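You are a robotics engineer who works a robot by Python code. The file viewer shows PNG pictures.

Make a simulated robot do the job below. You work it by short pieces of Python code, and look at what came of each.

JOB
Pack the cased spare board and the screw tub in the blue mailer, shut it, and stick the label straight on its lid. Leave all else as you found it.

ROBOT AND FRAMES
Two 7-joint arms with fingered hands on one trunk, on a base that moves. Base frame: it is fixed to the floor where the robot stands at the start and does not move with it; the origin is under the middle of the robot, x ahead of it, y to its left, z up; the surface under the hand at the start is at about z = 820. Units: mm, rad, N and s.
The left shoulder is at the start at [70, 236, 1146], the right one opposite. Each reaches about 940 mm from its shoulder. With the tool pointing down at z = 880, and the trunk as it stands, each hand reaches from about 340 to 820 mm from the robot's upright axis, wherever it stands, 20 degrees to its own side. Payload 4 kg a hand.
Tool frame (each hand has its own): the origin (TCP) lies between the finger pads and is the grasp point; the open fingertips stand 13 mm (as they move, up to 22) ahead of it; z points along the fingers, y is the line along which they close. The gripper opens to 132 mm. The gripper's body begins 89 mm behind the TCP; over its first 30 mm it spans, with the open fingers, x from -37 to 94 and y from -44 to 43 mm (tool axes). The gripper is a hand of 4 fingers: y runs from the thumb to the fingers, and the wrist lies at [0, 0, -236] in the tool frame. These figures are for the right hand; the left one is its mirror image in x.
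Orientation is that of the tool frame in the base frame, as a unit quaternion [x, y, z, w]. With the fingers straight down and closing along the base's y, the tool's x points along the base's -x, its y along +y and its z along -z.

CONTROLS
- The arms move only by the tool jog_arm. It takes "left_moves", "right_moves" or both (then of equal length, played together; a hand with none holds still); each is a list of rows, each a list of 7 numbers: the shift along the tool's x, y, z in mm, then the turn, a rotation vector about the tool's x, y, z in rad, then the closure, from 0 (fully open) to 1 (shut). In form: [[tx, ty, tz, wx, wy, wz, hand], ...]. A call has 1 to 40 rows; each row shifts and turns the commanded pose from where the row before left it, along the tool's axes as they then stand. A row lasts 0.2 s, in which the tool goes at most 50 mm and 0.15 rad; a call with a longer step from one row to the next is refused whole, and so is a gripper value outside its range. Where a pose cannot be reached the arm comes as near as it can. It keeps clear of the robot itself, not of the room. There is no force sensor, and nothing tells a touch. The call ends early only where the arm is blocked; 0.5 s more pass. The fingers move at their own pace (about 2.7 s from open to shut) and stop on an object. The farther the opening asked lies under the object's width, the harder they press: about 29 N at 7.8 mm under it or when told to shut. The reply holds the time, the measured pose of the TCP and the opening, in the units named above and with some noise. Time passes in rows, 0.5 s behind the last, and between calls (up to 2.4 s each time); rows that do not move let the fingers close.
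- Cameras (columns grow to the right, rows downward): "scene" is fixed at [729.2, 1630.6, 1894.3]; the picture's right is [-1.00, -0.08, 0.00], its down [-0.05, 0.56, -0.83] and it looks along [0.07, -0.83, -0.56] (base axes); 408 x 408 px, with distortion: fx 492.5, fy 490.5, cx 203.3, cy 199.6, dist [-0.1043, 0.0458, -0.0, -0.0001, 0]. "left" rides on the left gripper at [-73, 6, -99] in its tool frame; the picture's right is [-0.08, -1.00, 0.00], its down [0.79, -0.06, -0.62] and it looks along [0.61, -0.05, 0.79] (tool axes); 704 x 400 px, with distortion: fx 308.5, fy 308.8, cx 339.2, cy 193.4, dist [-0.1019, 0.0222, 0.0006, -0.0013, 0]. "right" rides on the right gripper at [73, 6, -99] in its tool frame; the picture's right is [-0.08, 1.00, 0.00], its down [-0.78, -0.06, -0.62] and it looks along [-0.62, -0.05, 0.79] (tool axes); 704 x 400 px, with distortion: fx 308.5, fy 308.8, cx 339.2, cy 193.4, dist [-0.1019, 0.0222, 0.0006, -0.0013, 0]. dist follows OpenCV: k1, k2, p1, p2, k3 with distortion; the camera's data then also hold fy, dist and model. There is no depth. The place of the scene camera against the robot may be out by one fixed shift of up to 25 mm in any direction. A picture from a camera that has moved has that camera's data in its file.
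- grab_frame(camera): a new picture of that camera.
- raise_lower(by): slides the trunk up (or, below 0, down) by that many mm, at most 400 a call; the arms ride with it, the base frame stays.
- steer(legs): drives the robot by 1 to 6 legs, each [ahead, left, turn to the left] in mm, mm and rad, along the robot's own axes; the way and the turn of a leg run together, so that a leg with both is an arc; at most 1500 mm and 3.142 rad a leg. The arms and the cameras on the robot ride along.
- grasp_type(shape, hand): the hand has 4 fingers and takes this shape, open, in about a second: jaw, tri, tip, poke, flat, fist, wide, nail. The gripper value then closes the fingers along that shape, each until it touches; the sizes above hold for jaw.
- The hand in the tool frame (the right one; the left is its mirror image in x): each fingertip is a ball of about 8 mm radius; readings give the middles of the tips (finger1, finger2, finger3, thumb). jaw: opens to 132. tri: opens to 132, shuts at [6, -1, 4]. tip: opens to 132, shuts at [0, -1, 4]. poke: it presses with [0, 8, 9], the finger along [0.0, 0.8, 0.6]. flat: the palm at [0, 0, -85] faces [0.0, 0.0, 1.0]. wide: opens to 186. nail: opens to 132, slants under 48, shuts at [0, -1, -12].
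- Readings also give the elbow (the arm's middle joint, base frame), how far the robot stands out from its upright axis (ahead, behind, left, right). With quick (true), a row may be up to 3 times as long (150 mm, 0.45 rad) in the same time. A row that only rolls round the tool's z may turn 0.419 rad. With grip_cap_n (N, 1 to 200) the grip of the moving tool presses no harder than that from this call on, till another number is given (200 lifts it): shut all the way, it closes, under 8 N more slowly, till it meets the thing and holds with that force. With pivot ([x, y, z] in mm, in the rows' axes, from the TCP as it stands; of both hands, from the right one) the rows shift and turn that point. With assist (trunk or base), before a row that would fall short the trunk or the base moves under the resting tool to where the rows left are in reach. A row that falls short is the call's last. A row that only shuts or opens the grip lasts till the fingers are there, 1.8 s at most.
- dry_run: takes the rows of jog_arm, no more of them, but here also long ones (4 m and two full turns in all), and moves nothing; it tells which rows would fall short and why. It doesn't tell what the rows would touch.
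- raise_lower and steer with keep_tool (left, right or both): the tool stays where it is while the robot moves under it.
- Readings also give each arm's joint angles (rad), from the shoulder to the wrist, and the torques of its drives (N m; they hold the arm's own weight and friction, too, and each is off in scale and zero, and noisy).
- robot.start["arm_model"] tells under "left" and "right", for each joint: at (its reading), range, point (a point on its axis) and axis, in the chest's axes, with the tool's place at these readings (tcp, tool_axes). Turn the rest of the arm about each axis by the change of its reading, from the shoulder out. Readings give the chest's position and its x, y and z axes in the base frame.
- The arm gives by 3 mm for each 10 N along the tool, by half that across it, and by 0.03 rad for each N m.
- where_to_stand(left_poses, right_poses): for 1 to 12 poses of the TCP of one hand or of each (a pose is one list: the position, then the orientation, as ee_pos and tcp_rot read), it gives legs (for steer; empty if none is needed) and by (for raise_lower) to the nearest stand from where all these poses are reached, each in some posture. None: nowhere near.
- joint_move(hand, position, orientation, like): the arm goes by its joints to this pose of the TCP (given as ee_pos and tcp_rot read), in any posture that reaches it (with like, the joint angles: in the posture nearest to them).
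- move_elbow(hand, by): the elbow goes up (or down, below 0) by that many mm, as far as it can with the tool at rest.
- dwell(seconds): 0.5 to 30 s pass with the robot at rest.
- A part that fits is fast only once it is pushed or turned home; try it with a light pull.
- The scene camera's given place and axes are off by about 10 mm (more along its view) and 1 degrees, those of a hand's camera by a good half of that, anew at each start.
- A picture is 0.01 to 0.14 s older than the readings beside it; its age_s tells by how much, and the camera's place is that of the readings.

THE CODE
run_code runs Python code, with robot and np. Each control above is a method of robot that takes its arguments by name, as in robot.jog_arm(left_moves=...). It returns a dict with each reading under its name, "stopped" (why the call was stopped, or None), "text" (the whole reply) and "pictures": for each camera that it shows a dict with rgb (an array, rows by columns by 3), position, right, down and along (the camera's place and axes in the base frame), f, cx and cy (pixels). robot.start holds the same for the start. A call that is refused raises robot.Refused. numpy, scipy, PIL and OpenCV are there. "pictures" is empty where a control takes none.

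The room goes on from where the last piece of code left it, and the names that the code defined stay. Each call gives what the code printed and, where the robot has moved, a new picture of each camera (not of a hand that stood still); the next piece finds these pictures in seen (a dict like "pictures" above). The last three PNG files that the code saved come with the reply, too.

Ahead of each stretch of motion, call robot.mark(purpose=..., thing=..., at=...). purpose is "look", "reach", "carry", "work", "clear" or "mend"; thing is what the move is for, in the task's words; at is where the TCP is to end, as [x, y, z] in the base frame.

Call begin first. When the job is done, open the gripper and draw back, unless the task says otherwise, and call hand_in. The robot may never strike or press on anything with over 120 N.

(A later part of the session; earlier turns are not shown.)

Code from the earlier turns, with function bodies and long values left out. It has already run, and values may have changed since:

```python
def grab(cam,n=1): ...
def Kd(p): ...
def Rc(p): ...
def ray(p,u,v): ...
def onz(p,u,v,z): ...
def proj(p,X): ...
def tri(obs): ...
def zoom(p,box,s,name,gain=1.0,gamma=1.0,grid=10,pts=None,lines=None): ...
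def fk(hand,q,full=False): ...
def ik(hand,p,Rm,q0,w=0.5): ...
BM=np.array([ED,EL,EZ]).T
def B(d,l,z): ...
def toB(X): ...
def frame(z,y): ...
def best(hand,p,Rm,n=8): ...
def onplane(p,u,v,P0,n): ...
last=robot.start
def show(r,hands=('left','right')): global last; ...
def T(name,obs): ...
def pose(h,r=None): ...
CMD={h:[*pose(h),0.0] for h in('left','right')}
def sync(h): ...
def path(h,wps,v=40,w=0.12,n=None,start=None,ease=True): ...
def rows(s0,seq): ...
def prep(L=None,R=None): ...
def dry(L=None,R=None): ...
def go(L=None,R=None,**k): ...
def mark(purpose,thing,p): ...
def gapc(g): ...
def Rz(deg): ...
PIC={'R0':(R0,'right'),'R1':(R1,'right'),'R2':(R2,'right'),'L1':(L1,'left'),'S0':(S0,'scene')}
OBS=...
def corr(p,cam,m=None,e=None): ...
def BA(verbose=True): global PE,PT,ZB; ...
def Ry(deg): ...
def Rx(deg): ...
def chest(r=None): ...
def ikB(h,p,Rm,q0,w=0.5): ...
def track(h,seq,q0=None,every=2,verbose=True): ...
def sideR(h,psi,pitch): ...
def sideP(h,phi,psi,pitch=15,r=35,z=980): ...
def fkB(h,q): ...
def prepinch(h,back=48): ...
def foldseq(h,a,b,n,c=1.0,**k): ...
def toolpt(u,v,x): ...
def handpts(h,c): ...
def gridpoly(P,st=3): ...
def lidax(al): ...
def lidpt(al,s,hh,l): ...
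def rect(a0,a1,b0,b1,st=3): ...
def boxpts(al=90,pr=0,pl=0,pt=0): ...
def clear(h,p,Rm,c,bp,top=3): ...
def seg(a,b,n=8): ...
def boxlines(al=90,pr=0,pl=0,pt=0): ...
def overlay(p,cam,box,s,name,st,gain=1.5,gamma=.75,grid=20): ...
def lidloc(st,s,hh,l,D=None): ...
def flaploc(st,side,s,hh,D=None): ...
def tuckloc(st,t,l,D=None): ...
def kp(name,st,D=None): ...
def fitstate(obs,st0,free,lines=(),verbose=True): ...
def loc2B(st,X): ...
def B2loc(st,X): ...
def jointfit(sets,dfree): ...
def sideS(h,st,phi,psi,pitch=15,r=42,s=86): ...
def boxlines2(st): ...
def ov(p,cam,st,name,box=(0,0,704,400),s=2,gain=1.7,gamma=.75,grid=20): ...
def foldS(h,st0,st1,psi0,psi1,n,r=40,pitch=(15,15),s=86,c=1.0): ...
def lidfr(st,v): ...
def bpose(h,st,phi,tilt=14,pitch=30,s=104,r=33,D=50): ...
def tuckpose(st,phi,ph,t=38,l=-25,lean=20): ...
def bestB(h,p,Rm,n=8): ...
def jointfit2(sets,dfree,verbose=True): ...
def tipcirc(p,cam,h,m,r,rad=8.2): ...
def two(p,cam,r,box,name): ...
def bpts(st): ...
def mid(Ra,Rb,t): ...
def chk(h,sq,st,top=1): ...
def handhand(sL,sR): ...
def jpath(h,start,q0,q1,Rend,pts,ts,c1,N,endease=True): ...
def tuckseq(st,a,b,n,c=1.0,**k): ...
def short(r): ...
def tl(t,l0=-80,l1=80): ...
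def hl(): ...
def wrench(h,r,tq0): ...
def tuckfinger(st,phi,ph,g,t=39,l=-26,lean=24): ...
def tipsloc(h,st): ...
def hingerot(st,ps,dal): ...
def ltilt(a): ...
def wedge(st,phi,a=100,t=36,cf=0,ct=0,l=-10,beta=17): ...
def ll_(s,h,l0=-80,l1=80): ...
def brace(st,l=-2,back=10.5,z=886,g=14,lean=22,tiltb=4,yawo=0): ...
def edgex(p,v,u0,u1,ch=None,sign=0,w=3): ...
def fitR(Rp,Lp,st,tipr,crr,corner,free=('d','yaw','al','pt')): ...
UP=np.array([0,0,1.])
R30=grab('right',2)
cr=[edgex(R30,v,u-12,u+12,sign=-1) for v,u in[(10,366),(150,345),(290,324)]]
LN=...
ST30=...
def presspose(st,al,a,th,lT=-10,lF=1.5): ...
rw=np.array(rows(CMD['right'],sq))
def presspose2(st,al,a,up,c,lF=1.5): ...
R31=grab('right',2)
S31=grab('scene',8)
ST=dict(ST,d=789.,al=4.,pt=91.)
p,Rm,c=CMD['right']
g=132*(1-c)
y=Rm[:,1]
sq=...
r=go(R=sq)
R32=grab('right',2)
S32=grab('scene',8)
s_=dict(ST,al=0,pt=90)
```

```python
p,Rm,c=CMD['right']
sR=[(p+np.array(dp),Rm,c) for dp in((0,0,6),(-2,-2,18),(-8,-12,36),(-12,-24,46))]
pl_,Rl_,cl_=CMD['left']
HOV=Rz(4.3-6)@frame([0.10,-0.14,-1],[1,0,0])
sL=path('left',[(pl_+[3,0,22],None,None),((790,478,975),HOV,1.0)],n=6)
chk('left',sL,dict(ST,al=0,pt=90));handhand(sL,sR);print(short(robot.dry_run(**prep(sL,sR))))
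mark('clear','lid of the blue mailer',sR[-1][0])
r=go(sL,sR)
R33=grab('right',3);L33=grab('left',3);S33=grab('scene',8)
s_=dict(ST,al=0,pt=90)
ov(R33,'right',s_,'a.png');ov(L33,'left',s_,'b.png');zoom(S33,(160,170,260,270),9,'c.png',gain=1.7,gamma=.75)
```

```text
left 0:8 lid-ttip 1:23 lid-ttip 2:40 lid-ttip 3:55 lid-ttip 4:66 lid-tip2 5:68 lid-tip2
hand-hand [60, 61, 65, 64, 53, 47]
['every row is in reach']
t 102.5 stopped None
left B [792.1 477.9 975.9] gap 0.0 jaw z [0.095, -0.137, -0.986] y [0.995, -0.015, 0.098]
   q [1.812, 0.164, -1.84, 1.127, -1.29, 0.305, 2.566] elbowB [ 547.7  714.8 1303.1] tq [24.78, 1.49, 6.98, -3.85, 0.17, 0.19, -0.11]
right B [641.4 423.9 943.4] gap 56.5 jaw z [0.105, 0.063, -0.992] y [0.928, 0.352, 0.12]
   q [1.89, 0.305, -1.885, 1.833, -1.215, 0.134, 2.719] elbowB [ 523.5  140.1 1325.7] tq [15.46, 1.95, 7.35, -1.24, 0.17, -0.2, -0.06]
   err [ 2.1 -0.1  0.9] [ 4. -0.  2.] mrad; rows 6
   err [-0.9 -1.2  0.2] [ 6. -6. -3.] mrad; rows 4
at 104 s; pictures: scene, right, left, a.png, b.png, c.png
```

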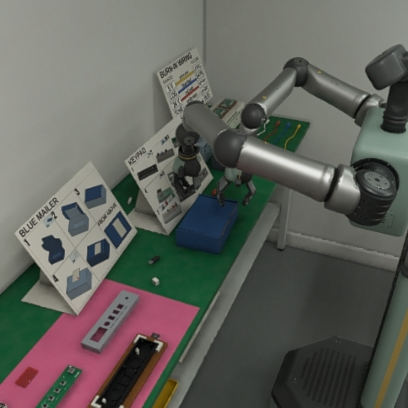

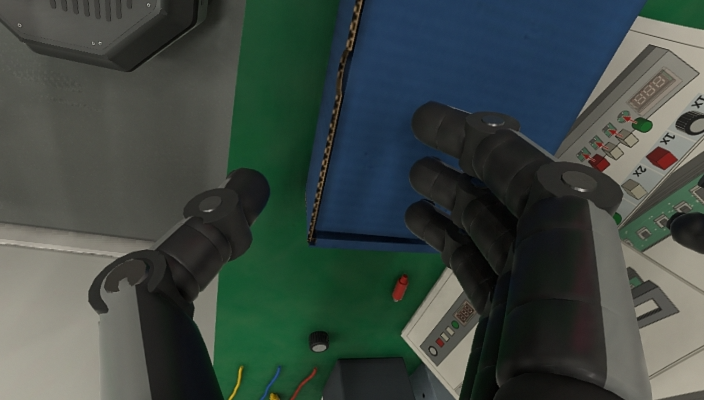

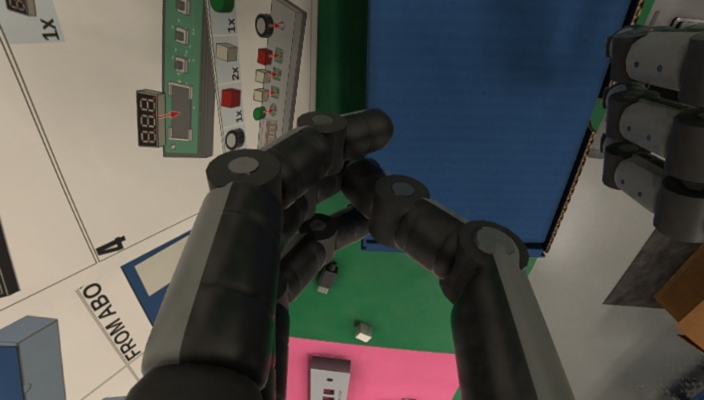

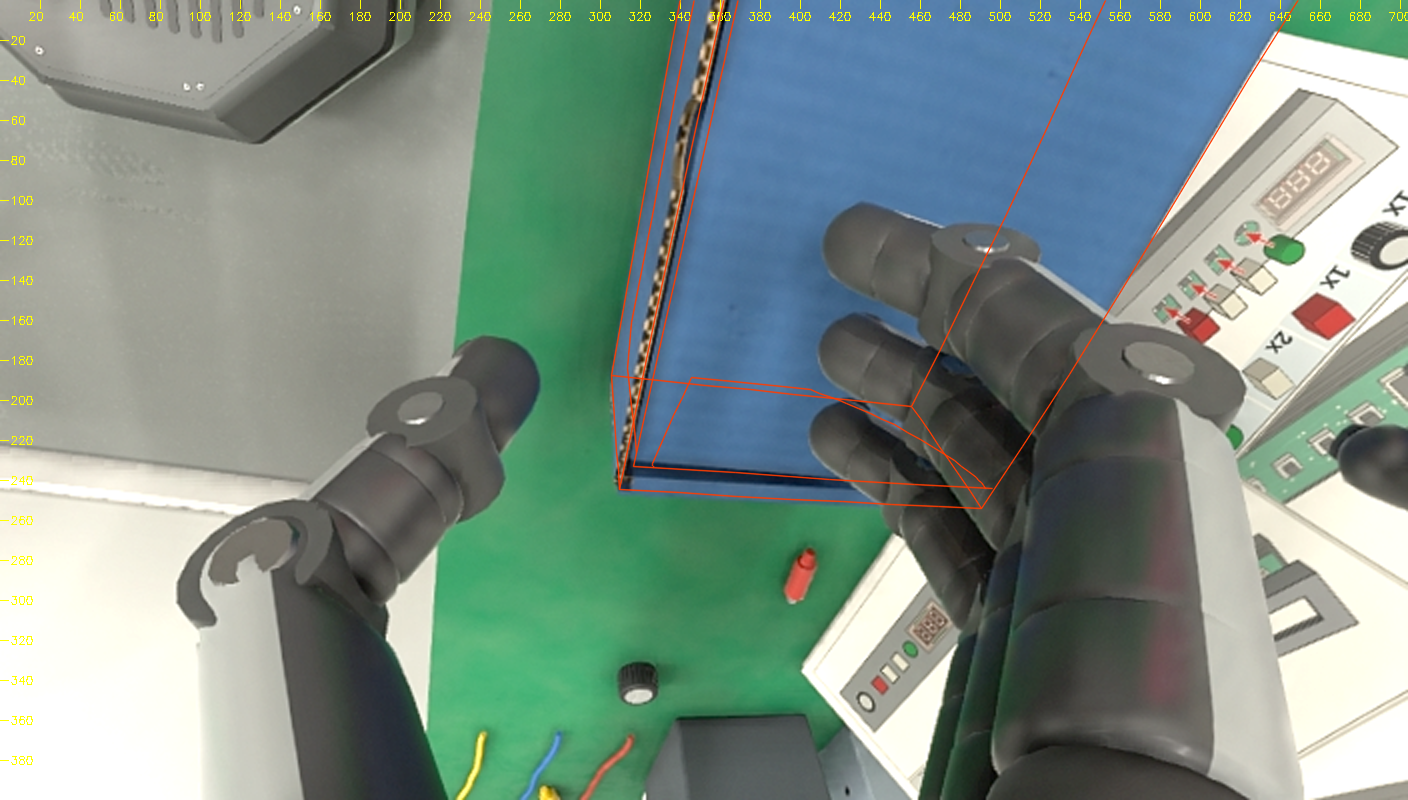

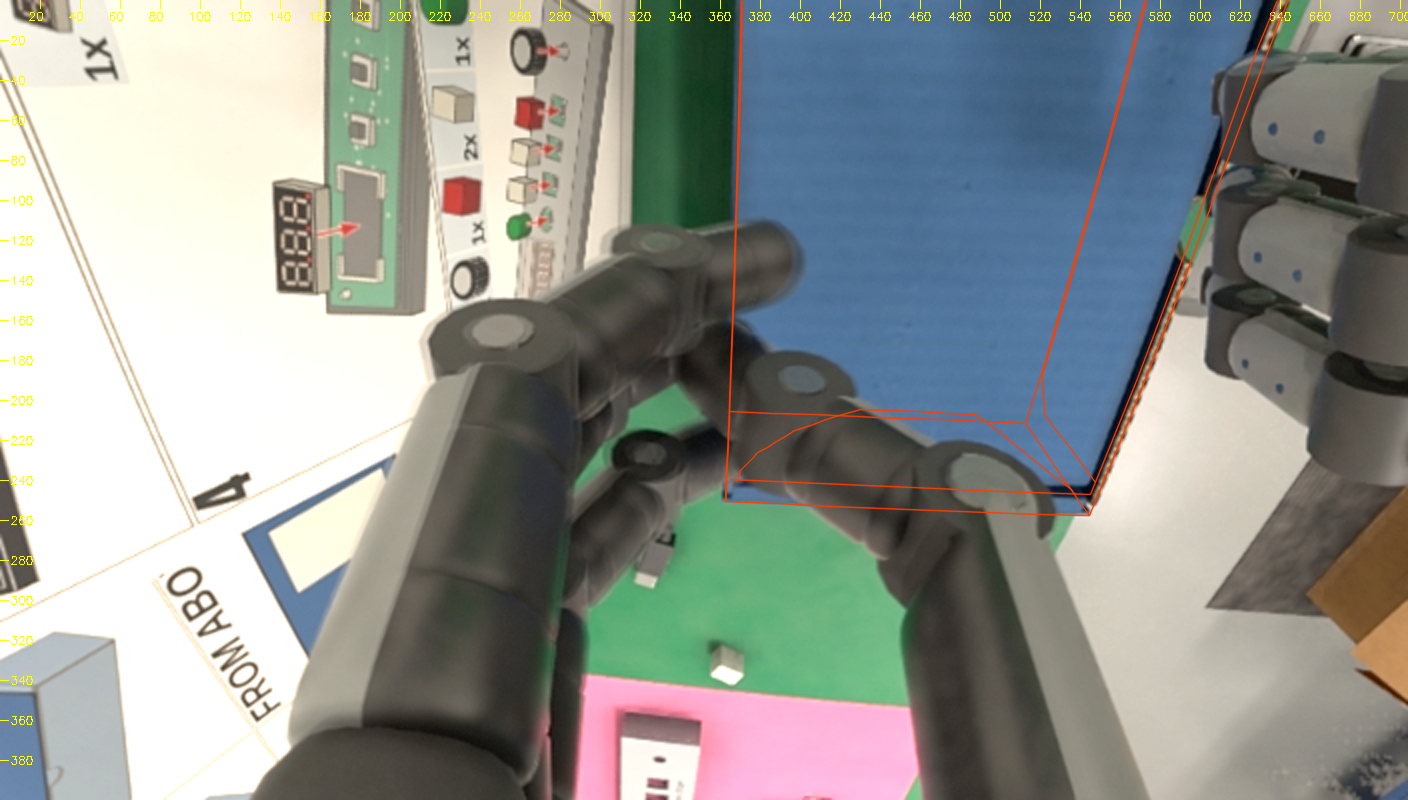

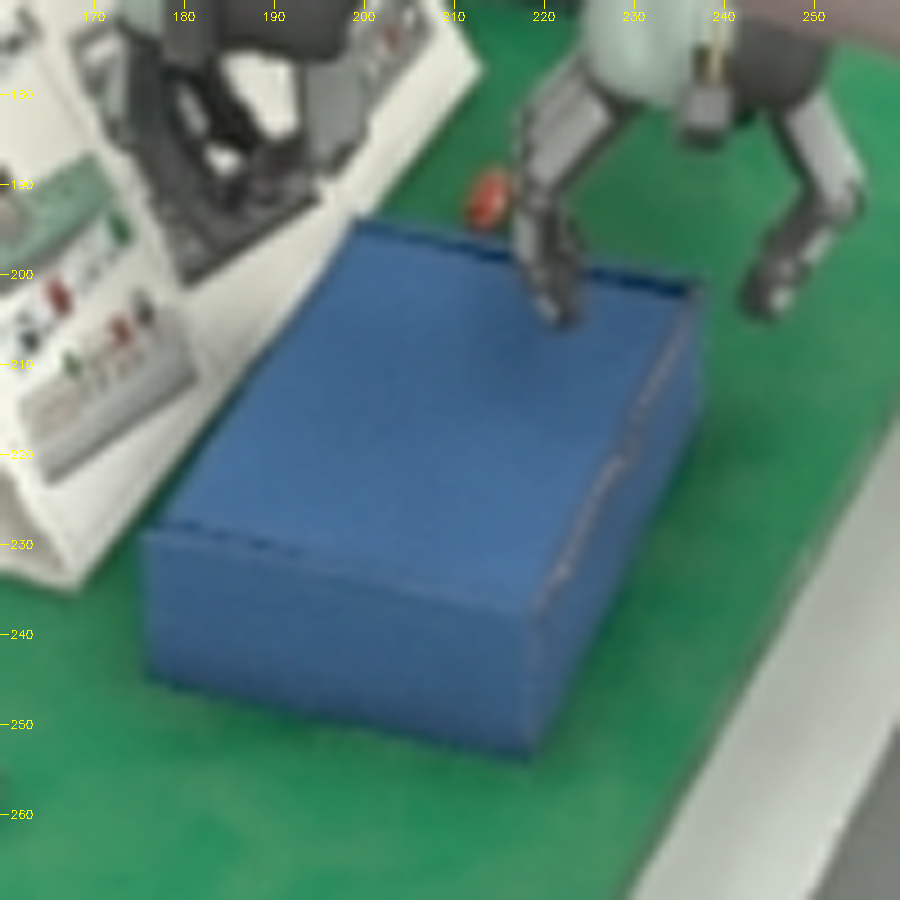

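```python
zoom(R33,(280,0,680,280),3,'a.png',gain=2,gamma=.7,grid=20)
LN=[(R33,'right',lambda st:(loc2B(st,[-145,-80,890.5]),loc2B(st,[-145,80,890.5])),[(358,0),(349.5,40),(331,130),(313,230)]),(L33,'left',lambda st:(loc2B(st,[-145,-80,890.5]),loc2B(st,[-145,80,890.5])),[(640,2),(584,160),(550,245)]),
(L33,'left',lambda st:(loc2B(st,[1.5,-80,891]),loc2B(st,[1.5,80,891])),[edgex(L33,v,355,385,ch='bg') for v in(10,50,90)])]
ST=fitstate([(R33,'right',{'Ft_R':(308,244.5)}),(L33,'left',{'Ft_L':(546,256),'Bt_L':(362,250)})],dict(ST,al=-1.5,pt=90),['d','l','yaw'],lines=LN)
lab={}
for n in('labFL','labFR','labBL','labBR'):
    X,e=tri([(corr(*PIC[k]),*uv) for k,uv in OBS[n].items() if k!='S0']+([(corr(*PIC['S0']),*OBS[n]['S0'])] if len(OBS[n])<3 else []));lab[n]=toB(X);print(n,lab[n],e)
def labR(yaw,slope,rel): return Rz(yaw)@Ry(slope)@Rz(rel)@frame([1,0,0],[0,0,1])
c_,A_=chest()
for rel in(0,12,22):
    print(rel,bestB('right',np.array([743,-11,895]),labR(2.6,8,rel)),bestB('right',np.array([662,437,918]),labR(4.3,15,rel)))
```

```text
{'d': 787.8, 'l': 468.2, 'yaw': 4.6, 'al': -1.5, 'pr': 90.0, 'pl': 90.0, 'pt': 90, 'pitch': 0.0, 'roll': 0.0, 'z': 0.0}
[ 0.3  0.5  0.6  0.7  2.5  0.1 -2.8 -3.  -2.8 -0.3  0.2 -0.6 -0.4  3.2
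  4.3  3.5]
labFL [732.8  27.8 893.9] [0.9, 0.8, 1.2, 0.3]
labFR [735.  -47.8 895.1] [0.6, 0.6, 0.3]
labBL [843.5  33.  896.6] [0.2, 0.2]
labBR [849.8 -43.5 895.6] [0.9, 0.9]
0 (0.77, [0.06, 1.29, -0.8, 1.75, 0.59, -0.14, 1.18], array([ 223., -106., 1110.])) (0.42, [-0.09, 0.08, -0.9, 2.1, 0.94, -0.51, -0.36], array([186., 220., 880.]))
12 (0.89, [0.12, 1.33, -0.84, 1.62, 0.52, 0.15, 1.29], array([ 228., -111., 1125.])) (0.36, [0.25, 0.5, -1.21, 2.16, 0.91, -0.7, 0.16], array([287.,  80., 921.]))
22 (1.01, [-0.06, 1.22, -0.46, 1.51, 0.23, 0.45, 1.2], array([ 214., -101., 1095.])) (0.35, [0.82, 0.74, -1.78, 2.16, 0.89, -0.72, 0.71], array([ 394.,    7., 1033.]))
at 104 s; pictures: a.png
```

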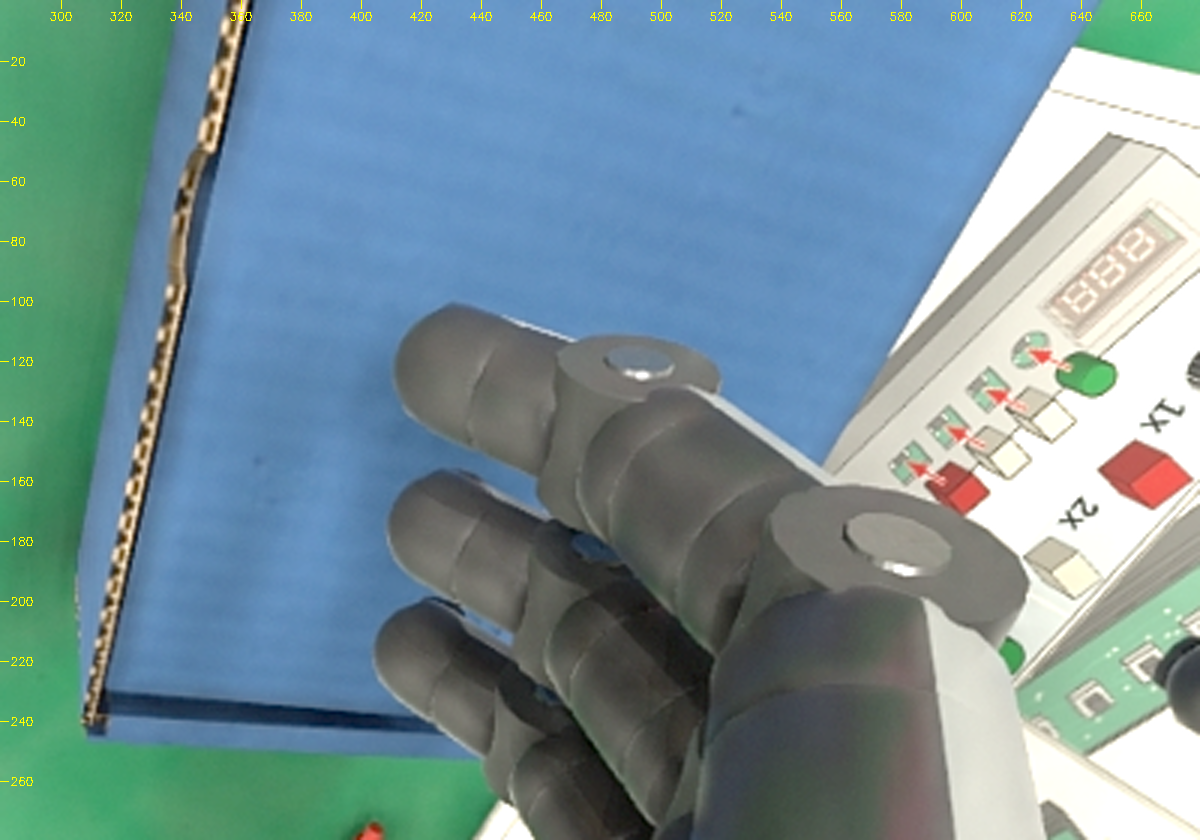

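```python
RLAB=labR(2.2,8,15)
pPin=np.array([734+11.5,-9.5,894.5]);pPin=pPin-RLAB@np.array([0,-1,4])
pPre=pPin+np.array([-34,-6,4])
R0_=CMD['right'][1]
s1=path('right',[((635,300,975),mid(R0_,RLAB,.15),gapc(80))],n=4)
qa=track('right',s1,verbose=False);qb,e=ikB('right',pPre,RLAB,np.array([0.6,1.3,-1.3,1.7,0.5,0.15,1.3]),w=1);print(qa.round(2).tolist(),qb.round(2).tolist())
st_=(s1[-1][0],s1[-1][1],0.0)
s2=jpath('right',st_,qa,qb,RLAB,[(650,150,975),(680,20,935),pPre],[0,.35,.75,1],gapc(26),15)
s2=[(p,Rm,min(gapc(26),(i+1)*0.075)) for i,(p,Rm,c) in enumerate(s2)]
rw=np.array(rows(CMD['right'],s1+s2));print(np.linalg.norm(rw[:,3:6],axis=1).max()*1000,np.linalg.norm(rw[:,:3],axis=1).max())
g=rect(767,874,-58,52);DISP=np.concatenate([np.c_[g[:,0],g[:,1],0*g[:,0]+z] for z in(892,870,850,830)])
g=rect(734,850,-48,28);LABP=np.c_[g[:,0],g[:,1],0*g[:,0]+895]
bp=dict(disp=DISP,label=LABP,knob=np.array([[721.5,109,830],[721.5,109,837],[712,109,837]]),walls=bpts(ST)['walls'])
print([clear('right',*s,bp,1)[0] for s in s1+s2])
RPL=labR(4.6,15,15)
s3=path('right',[(pPin,RLAB,1.0),((690,-5,930),None,None),((660,250,950),mid(RLAB,RPL,.6),None),((660,437,935),RPL,None)],start=s2[-1],v=44)
t=short(robot.dry_run(**prep(None,(s1+s2+s3)[:40])));print(t,len(s1+s2+s3))
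```

```text
[1.98, 0.75, -1.92, 2.16, -1.18, -0.05, 2.6] [0.47, 1.45, -1.37, 1.66, 0.72, 0.18, 1.4]
162.46697625589889 43.97176362926527
[(54.9, 'walls', 'tip0'), (63.9, 'walls', 'tip2'), (79.3, 'walls', 'tip1'), (86.5, 'walls', 'tip0'), (102.8, 'walls', 'tip0'), (118.0, 'bench', ''), (117.5, 'bench', ''), (117.0, 'bench', ''), (116.8, 'bench', ''), (115.4, 'bench', ''), (94.8, 'label', 'tip2'), (76.0, 'label', 'tip2'), (62.1, 'label', 'tip2'), (52.8, 'label', 'tip2'), (44.7, 'label', 'tip2'), (37.8, 'label', 'tip2'), (30.1, 'label', 'tip2'), (21.8, 'label', 'tip2'), (17.5, 'label', 'tip2')]
['every row is in reach'] 37
at 107 s; pictures: scene
```

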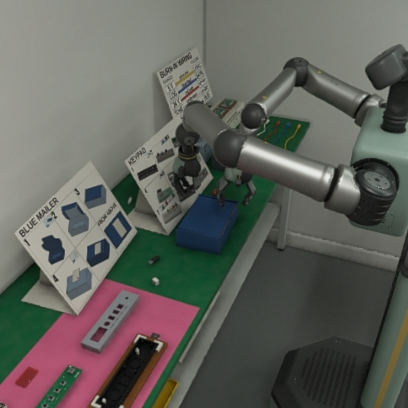

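```python
s2=jpath('right',st_,qa,qb,RLAB,[(650,150,975),(680,20,935),pPre],[0,.35,.75,1],gapc(26),17)
s2=[(p,Rm,min(gapc(26),(i+1)*0.075)) for i,(p,Rm,c) in enumerate(s2)]
mark('reach','label',pPin)
r=go([(CMD['left'][0],CMD['left'][1],gapc(5))],s1)
r=robot.grasp_type(shape='tip',hand='right');CMD['right'][2]=0.0;show(r,['right']);print(r['right_fingertips'])
r=go(R=s2)
print(r['right_fingertips'],r['left_fingertips'])
R34=grab('right',4)
c=corr(R34,'right');zoom(R34,(0,0,704,400),2,'a.png',gain=1.5,gamma=.8,grid=20,pts=proj(c,np.array(list(lab.values()))@BM.T))
```

```text
t 108.8 stopped None
left B [792.1 477.3 975.9] gap 3.9 jaw z [0.095, -0.137, -0.986] y [0.995, -0.015, 0.098]
   q [1.817, 0.164, -1.84, 1.124, -1.293, 0.311, 2.564] elbowB [ 540.5  712.8 1303. ] tq [24.8, 1.63, 6.4, -3.24, 0.16, 0.14, -0.15]
right B [631.6 298.6 972.1] gap 79.5 jaw z [0.282, 0.121, -0.952] y [0.893, 0.329, 0.306]
   q [2.009, 0.759, -1.934, 2.194, -1.173, -0.044, 2.616] elbowB [ 447.8   -2.  1332.2] tq [12.46, -1.52, 7.63, -1.23, 0.34, -0.21, 0.12]
   err [ 2.1 -0.7  0.9] [ 4. -0.  2.] mrad; rows 1
   err [-3.4 -1.4 -2.9] [1. 1. 1.] mrad; rows 4
t 109.7 stopped None
right B [631.6 298.5 972. ] gap 127.8 tip z [0.282, 0.121, -0.952] y [0.893, 0.329, 0.306]
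   q [2.007, 0.759, -1.934, 2.194, -1.173, -0.044, 2.616] elbowB [ 447.8   -2.  1332.2] tq [12.51, -0.43, 7.91, -0.91, 0.49, -0.31, 0.04]
[[22.8, 99.2, -8.7], [-0.1, 73.6, 4.2], [-23.5, 100.2, -10.4], [-0.1, -72.2, 4.1]]
t 113.6 stopped None
right B [705.3 -16.  898.8] gap 25.5 tip z [0.948, 0.292, -0.129] y [0.135, 0.0, 0.991]
   q [1.234, 1.436, -2.246, 1.665, 0.86, 0.119, 1.468] elbowB [ 255.7 -118.1 1180.9] tq [6.72, 4.91, 5.58, 1.17, 2.93, -0.04, 0.11]
   err [-2.6  0.7 -1.2] [ 5. -4. -4.] mrad; rows 17
[[23.1, 101.0, -9.6], [0.1, 21.5, 5.3], [-23.5, 98.3, -8.1], [-0.5, -23.0, 3.7]] [[-23.2, 9.9, 4.7], [-0.1, 11.8, 6.5], [23.2, 9.6, 5.5], [-0.4, -11.0, 4.3]]
at 114 s; pictures: scene, right, left, a.png
```

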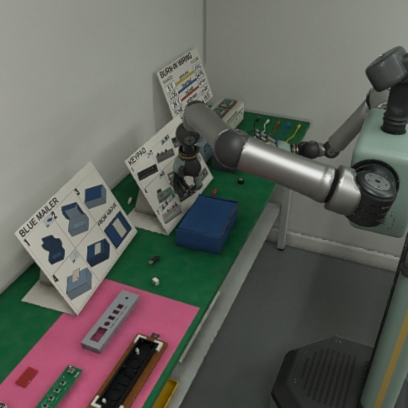

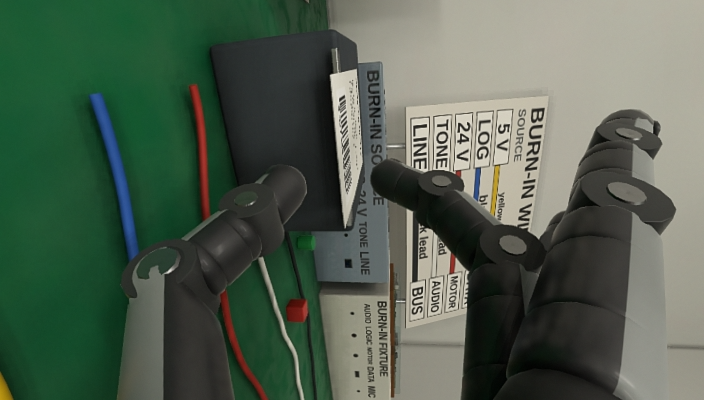

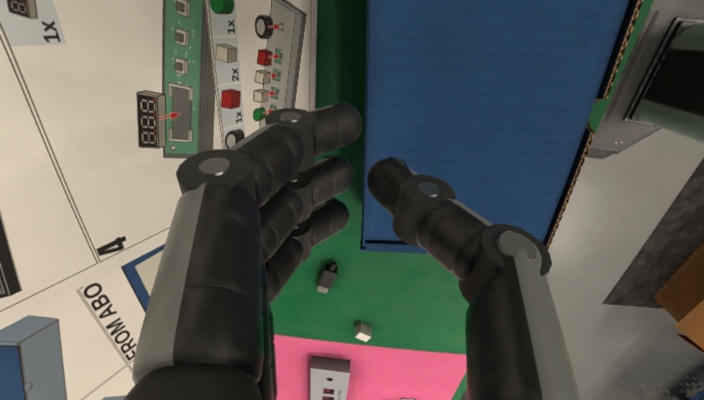

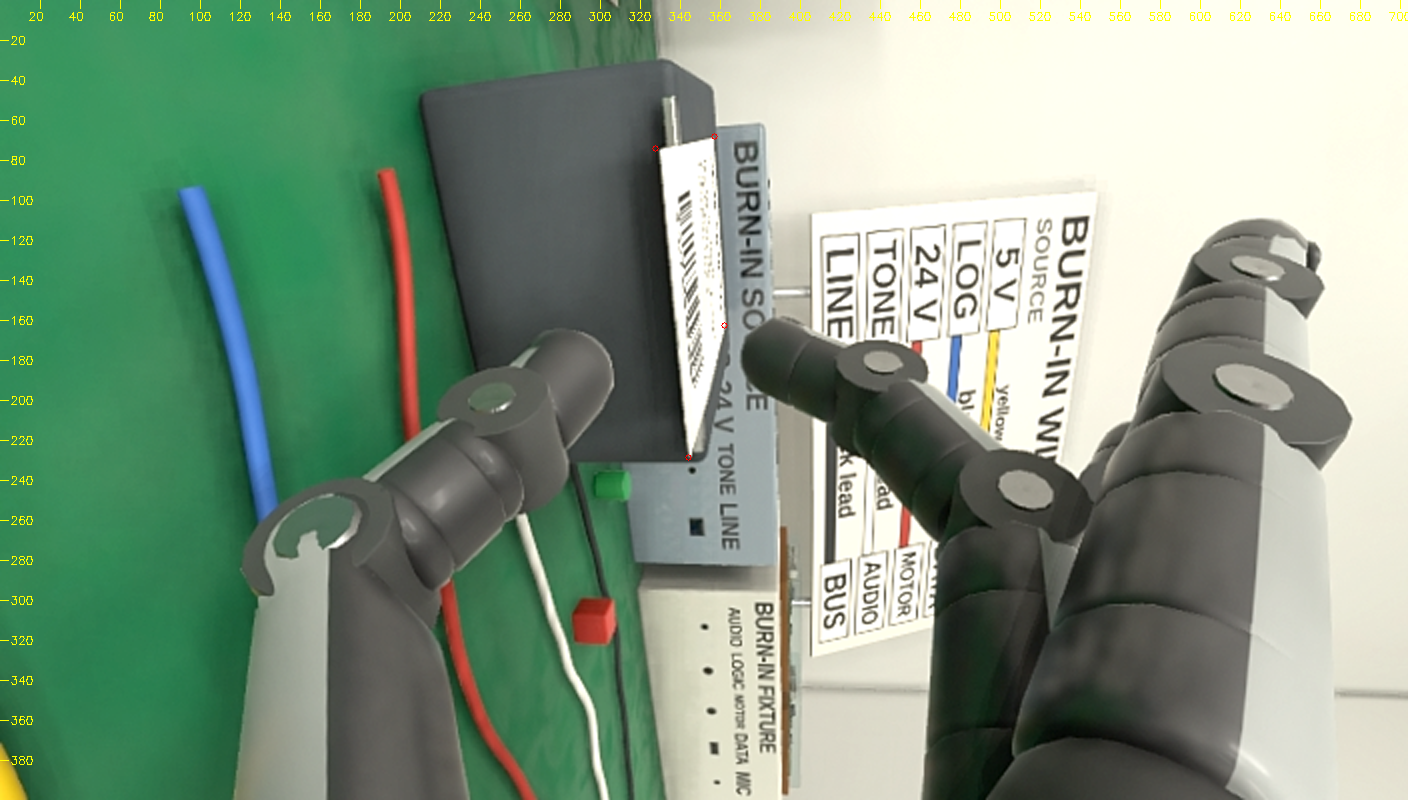

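```python
for n,uv in dict(labFL=(329.5,74),labFR=(345,228),labBL=(356.5,69),labBR=(363,163)).items():
    OBS[n]['R34']=uv;PIC['R34']=(R34,'right')
    X,e=tri([(corr(*PIC[k]),*uv) for k,uv in OBS[n].items() if k!='S0']);lab[n]=toB(X);print(n,lab[n],e)
sync('right')
fc=(lab['labFL']+lab['labFR'])/2
pPin=fc+np.array([12,0.5,0.3])-RLAB@np.array([0,-1,4]);print(pPin)
sq=path('right',[(pPin,RLAB,gapc(14))],n=4)+[(pPin,RLAB,gapc(6)),(pPin,RLAB,1.0)]
print([clear('right',*s,dict(disp=DISP),1) for s in sq[-1:]])
mark('reach','label',pPin)
r=go(R=sq,grip_cap_n=10)
print(r['right_fingertips'])
R35=grab('right',3)
zoom(R35,(200,0,520,320),4,'a.png',gain=1.3,gamma=.8,grid=20)
```

```text
labFL [732.7  27.9 894.3] [0.9, 0.6, 1.3, 0.4, 0.7]
labFR [734.8 -47.6 895.5] [0.6, 0.7, 0.4, 0.3]
labBL [843.9  32.7 896.3] [0.6, 0.1, 0.7]
labBR [849.4 -43.6 896.1] [1.1, 0.8, 0.7]
[742.1 -10.5 896.7]
[[(7.1, 'disp', 'tip2')]]
t 116.6 stopped None
right B [743.5  -9.8 895.6] gap 0.8 tip z [0.944, 0.3, -0.136] y [0.141, 0.006, 0.99]
   q [1.236, 1.356, -2.206, 1.583, 0.819, 0.101, 1.51] elbowB [ 279.5 -113.  1173.4] tq [7.88, 4.31, 5.21, 0.2, 2.53, 0.09, 0.0]
   err [ 1.4  0.8 -1.1] [0. 2. 5.] mrad; rows 6
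[[22.3, 97.9, -7.2], [0.5, 6.4, 4.2], [-23.0, 97.2, -7.6], [-0.3, -7.1, 2.1]]
at 117 s; pictures: scene, right, a.png
```

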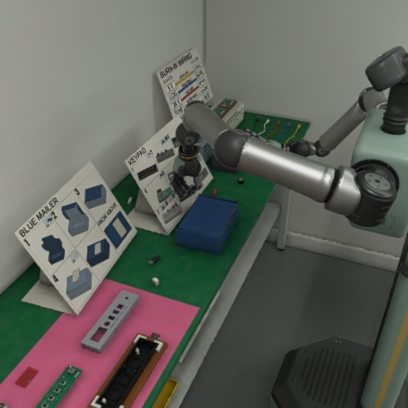

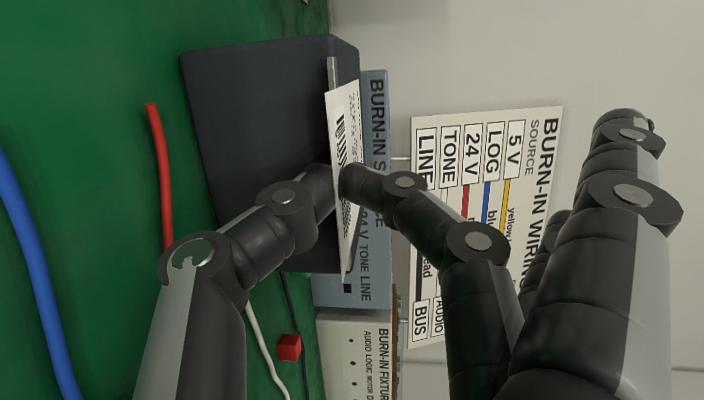

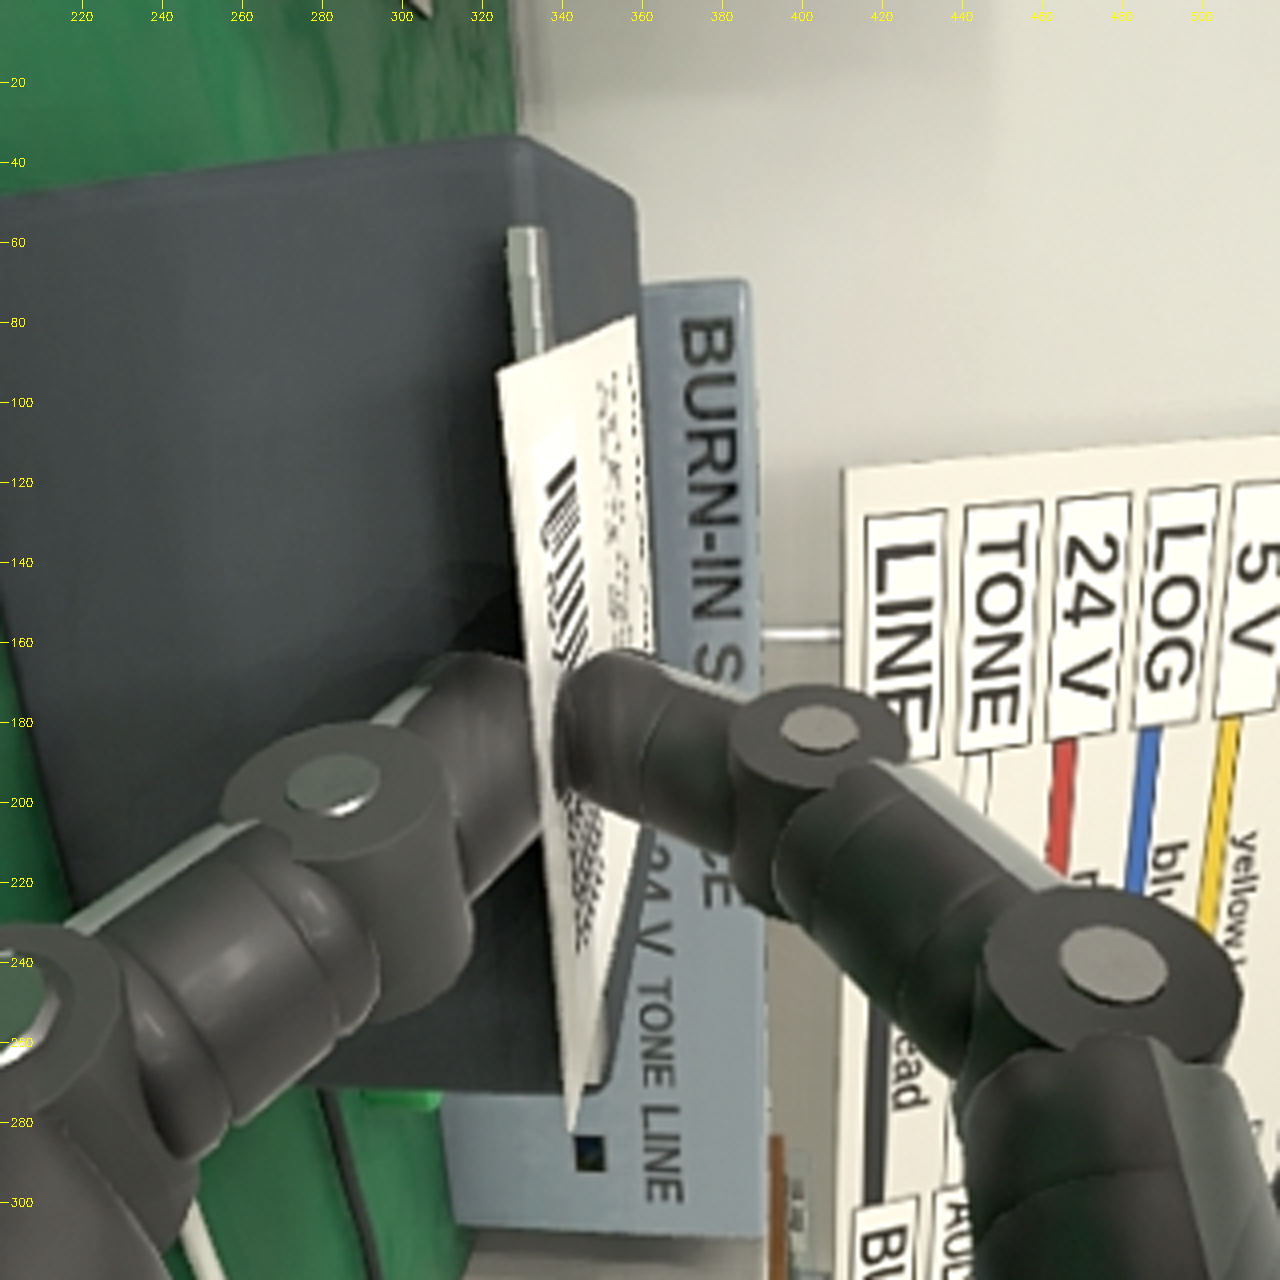

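```python
p,Rm,c=CMD['right']
sq=[(p+np.array([-a,-a*0.04,b]),Rm,c) for a,b in((3,1),(9,3),(18,7),(28,13))]
mark('work','label',sq[-1][0])
r=go(R=sq)
print(r['right_fingertips'])
R36=grab('right',3);S36=grab('scene',6)
zoom(R36,(160,0,480,320),4,'a.png',gain=1.3,gamma=.8,grid=20);zoom(S36,(200,110,300,190),10,'b.png',gain=1.4,gamma=.8)
```

```text
t 117.9 stopped None
right B [715.8 -10.3 908.4] gap 0.0 tip z [0.943, 0.301, -0.139] y [0.143, 0.008, 0.99]
   q [1.25, 1.452, -2.201, 1.688, 0.787, 0.122, 1.454] elbowB [ 250.8 -121.8 1182.7] tq [6.75, 4.09, 6.48, 0.64, 3.06, 0.18, 0.03]
   err [ 1.7  1.4 -1.3] [-1.  4.  6.] mrad; rows 4
[[23.3, 90.1, -2.4], [0.5, 6.4, 4.5], [-22.9, 78.3, 2.8], [-0.3, -7.1, 2.1]]
at 118 s; pictures: scene, right, a.png, b.png
```

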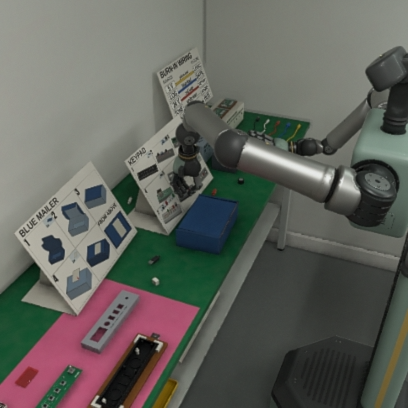

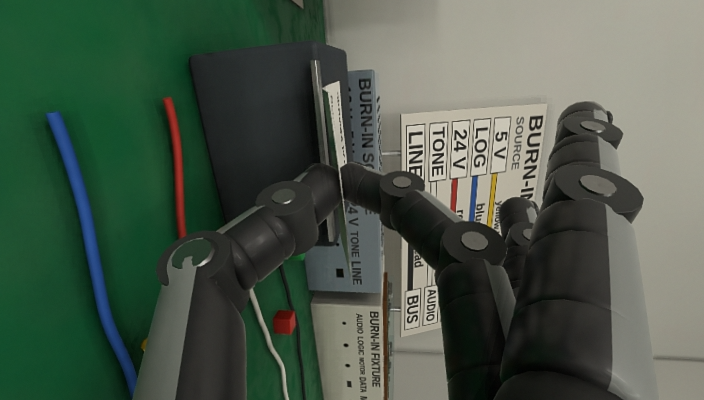

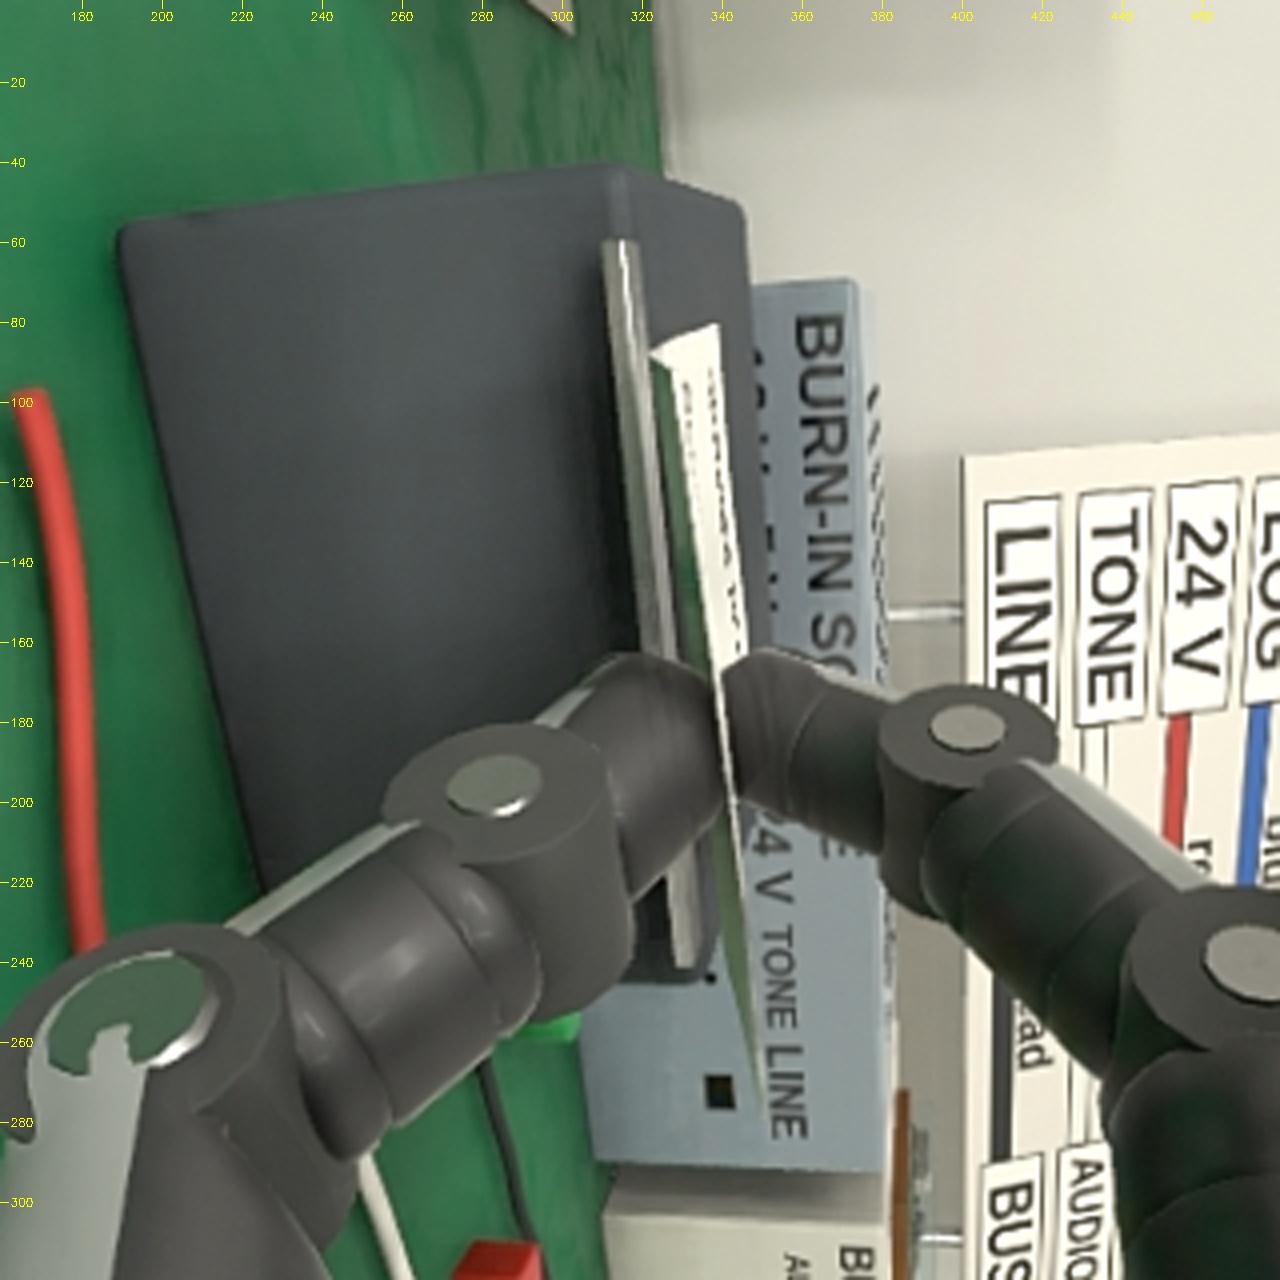

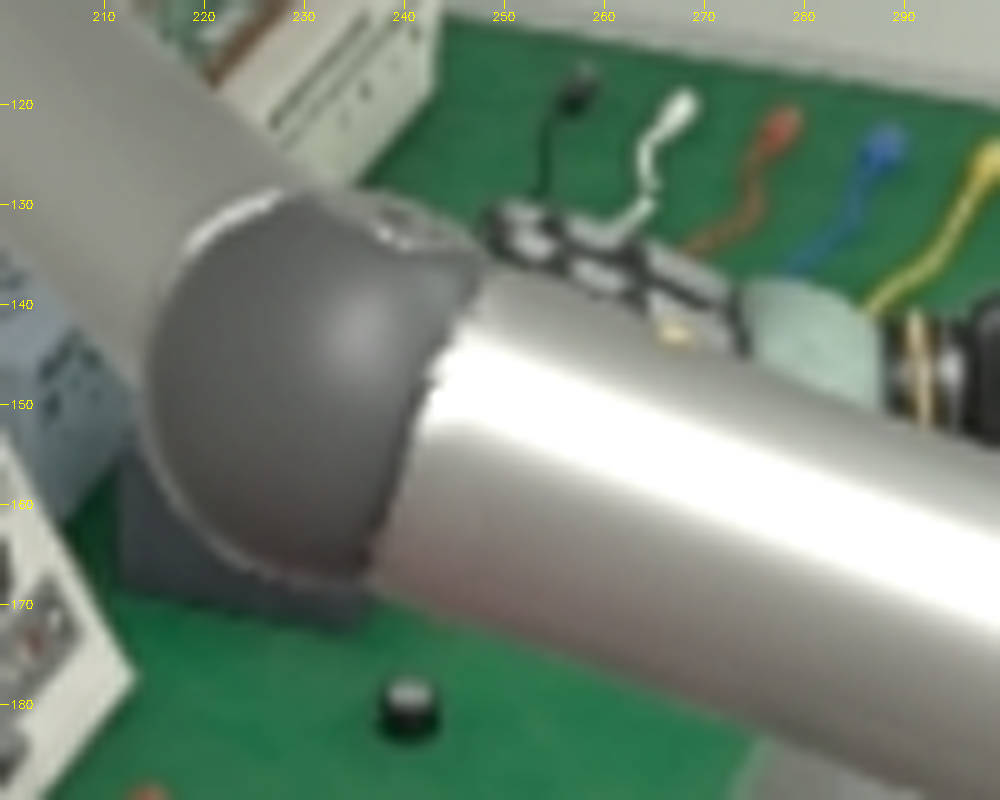

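```python
p,Rm,c=CMD['right']
sq=path('right',[((690,-9,935),None,None),((665,25,975),None,None)],v=28)
mark('carry','label',(662,437,935))
r=go(R=sq)
print(r['right_fingertips'])
R37=grab('right',3)
zoom(R37,(160,0,480,320),4,'a.png',gain=1.3,gamma=.8,grid=20)
```

```text
t 119.3 stopped None
right B [665.6  26.9 974.6] gap 0.0 tip z [0.943, 0.301, -0.139] y [0.143, 0.008, 0.99]
   q [1.3, 1.71, -2.098, 2.044, 0.585, 0.07, 1.293] elbowB [ 170.8 -127.4 1213.9] tq [4.3, 3.6, 7.35, 1.92, 2.8, 0.36, 0.08]
   err [ 0.6  1.9 -0.4] [-1.  4.  6.] mrad; rows 5
[[23.2, 88.9, -0.4], [0.5, 6.4, 4.5], [-22.9, 79.4, 4.1], [0.1, -6.5, 2.8]]
at 119 s; pictures: scene, right, a.png
```

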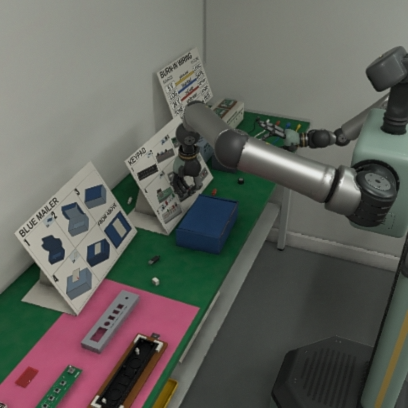

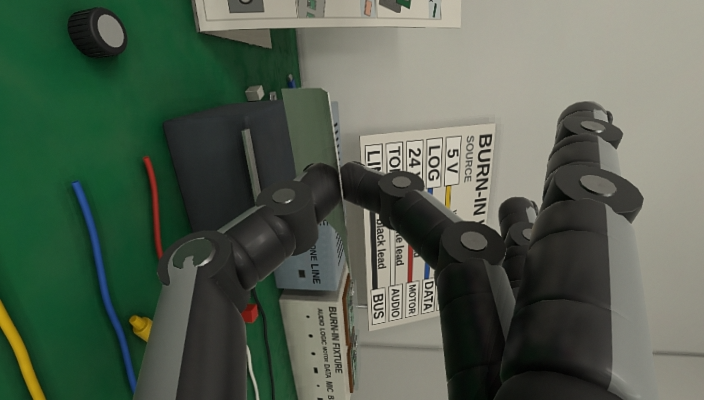

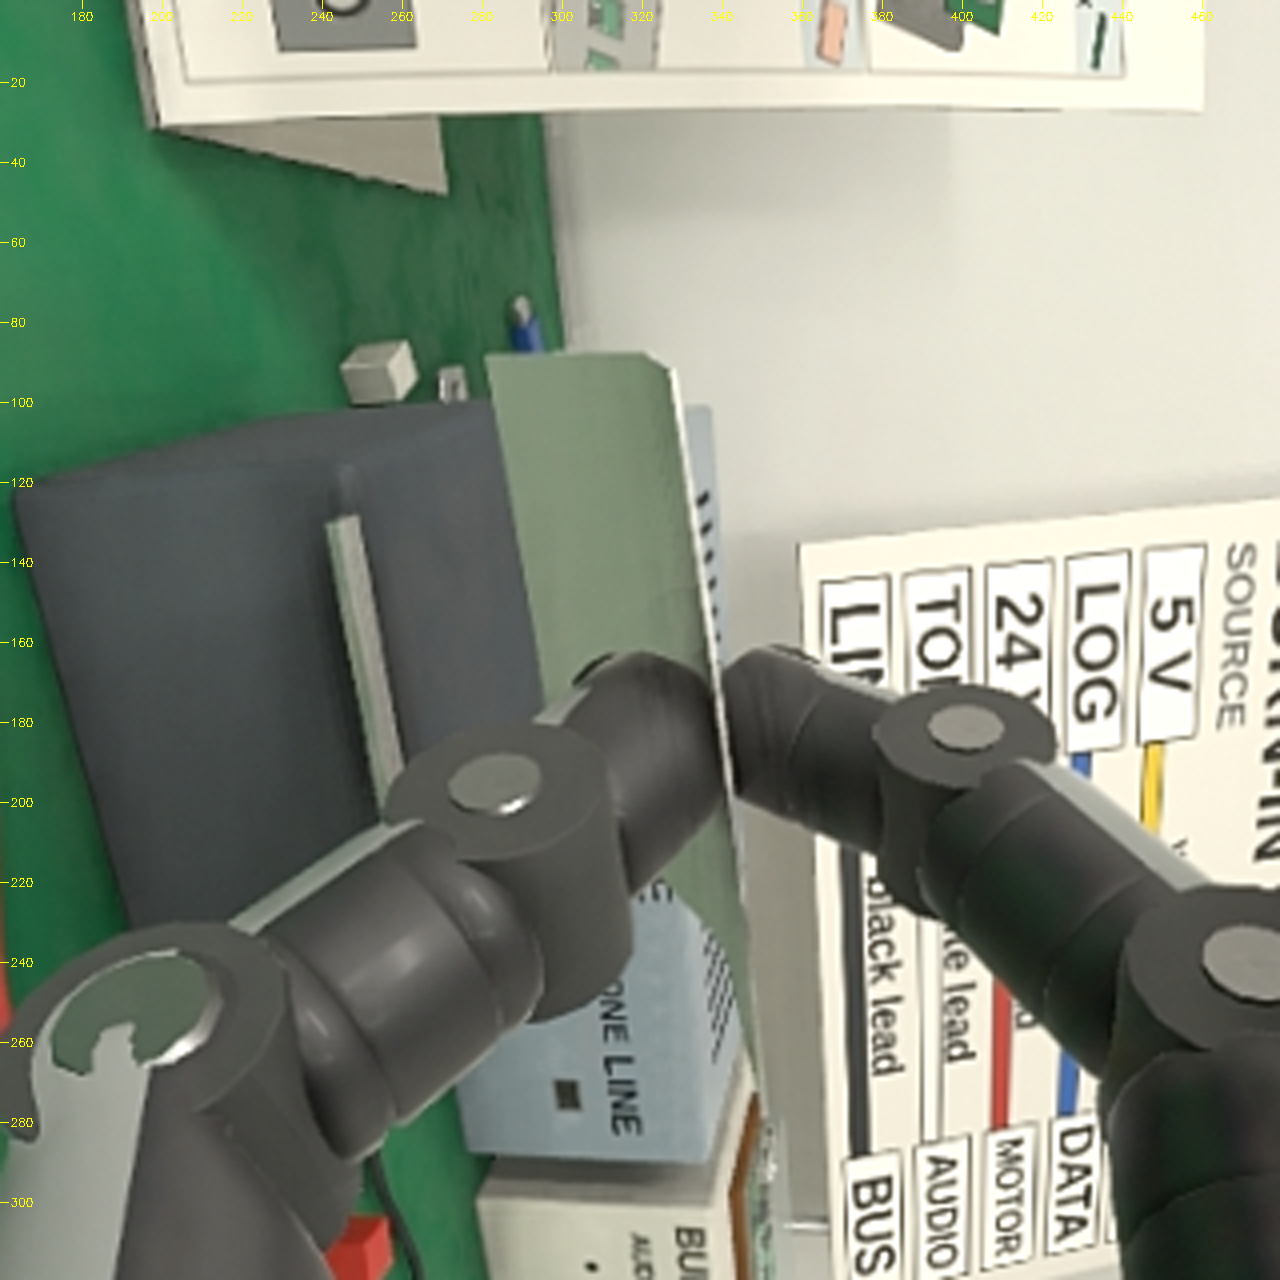

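```python
p,Rm=pose('right');pin=p+Rm@np.array([0,-0.3,3.6]);c=corr(R37,'right')
nl=Rz(2.2)@np.array([0,1.,0])
for uv in[(281,88),(300,87.5),(320,87.3),(327.5,91.5)]:
    X=toB(onplane(c,*uv,B(*(pin+nl*37.5)),BM@nl));print(uv,Rz(2.2).T@(X-pin))
X=toB(onplane(c,350.5,276,B(*(pin-nl*38.5)),BM@nl));print(Rz(2.2).T@(X-pin))
```

```text
(281, 88) [ 15.2  37.5 -21.9]
(300, 87.5) [  4.8  37.5 -10.8]
(320, 87.3) [-6.  37.5 -0.7]
(327.5, 91.5) [-31.8  37.5   6.9]
[ -6.7 -38.5   4.9]
at 119 s; pictures: none, as the robot has not moved
```

```python
np.set_printoptions(precision=3,suppress=True)
R38=grab('right',4);L38=grab('left',4);S38=grab('scene',6)
zoom(R38,(0,0,704,400),2,'a.png',gain=1.4,gamma=.8,grid=20)
ov(L38,'left',ST,'b.png')
zoom(S38,(0,0,408,408),3,'c.png',gain=1.2,gamma=.9,grid=20)
print(pose('right'),pose('left'))
print({k:last[k] for k in last if 'opening' in k or 'finger' in k or 'grip' in k})
```

```text
(array([665.63 ,  26.861, 974.6  ]), array([[-0.299,  0.143,  0.943],
       [ 0.954,  0.008,  0.301],
       [ 0.036,  0.99 , -0.139]])) (array([791.537, 477.064, 976.9  ]), array([[ 0.028,  0.995,  0.093],
       [ 0.991, -0.015, -0.136],
       [-0.134,  0.096, -0.986]]))
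{'left_finger_gap': 3.9, 'left_fingertips': [[-23.2, 9.9, 4.7], [-0.1, 11.8, 6.5], [23.2, 9.6, 5.5], [-0.4, -11.0, 4.3]], 'right_finger_gap': 0.0, 'right_fingertips': [[23.2, 88.9, -0.4], [0.5, 6.4, 4.5], [-22.9, 79.4, 4.1], [0.1, -6.5, 2.8]]}
at 119 s; pictures: a.png, b.png, c.png
```

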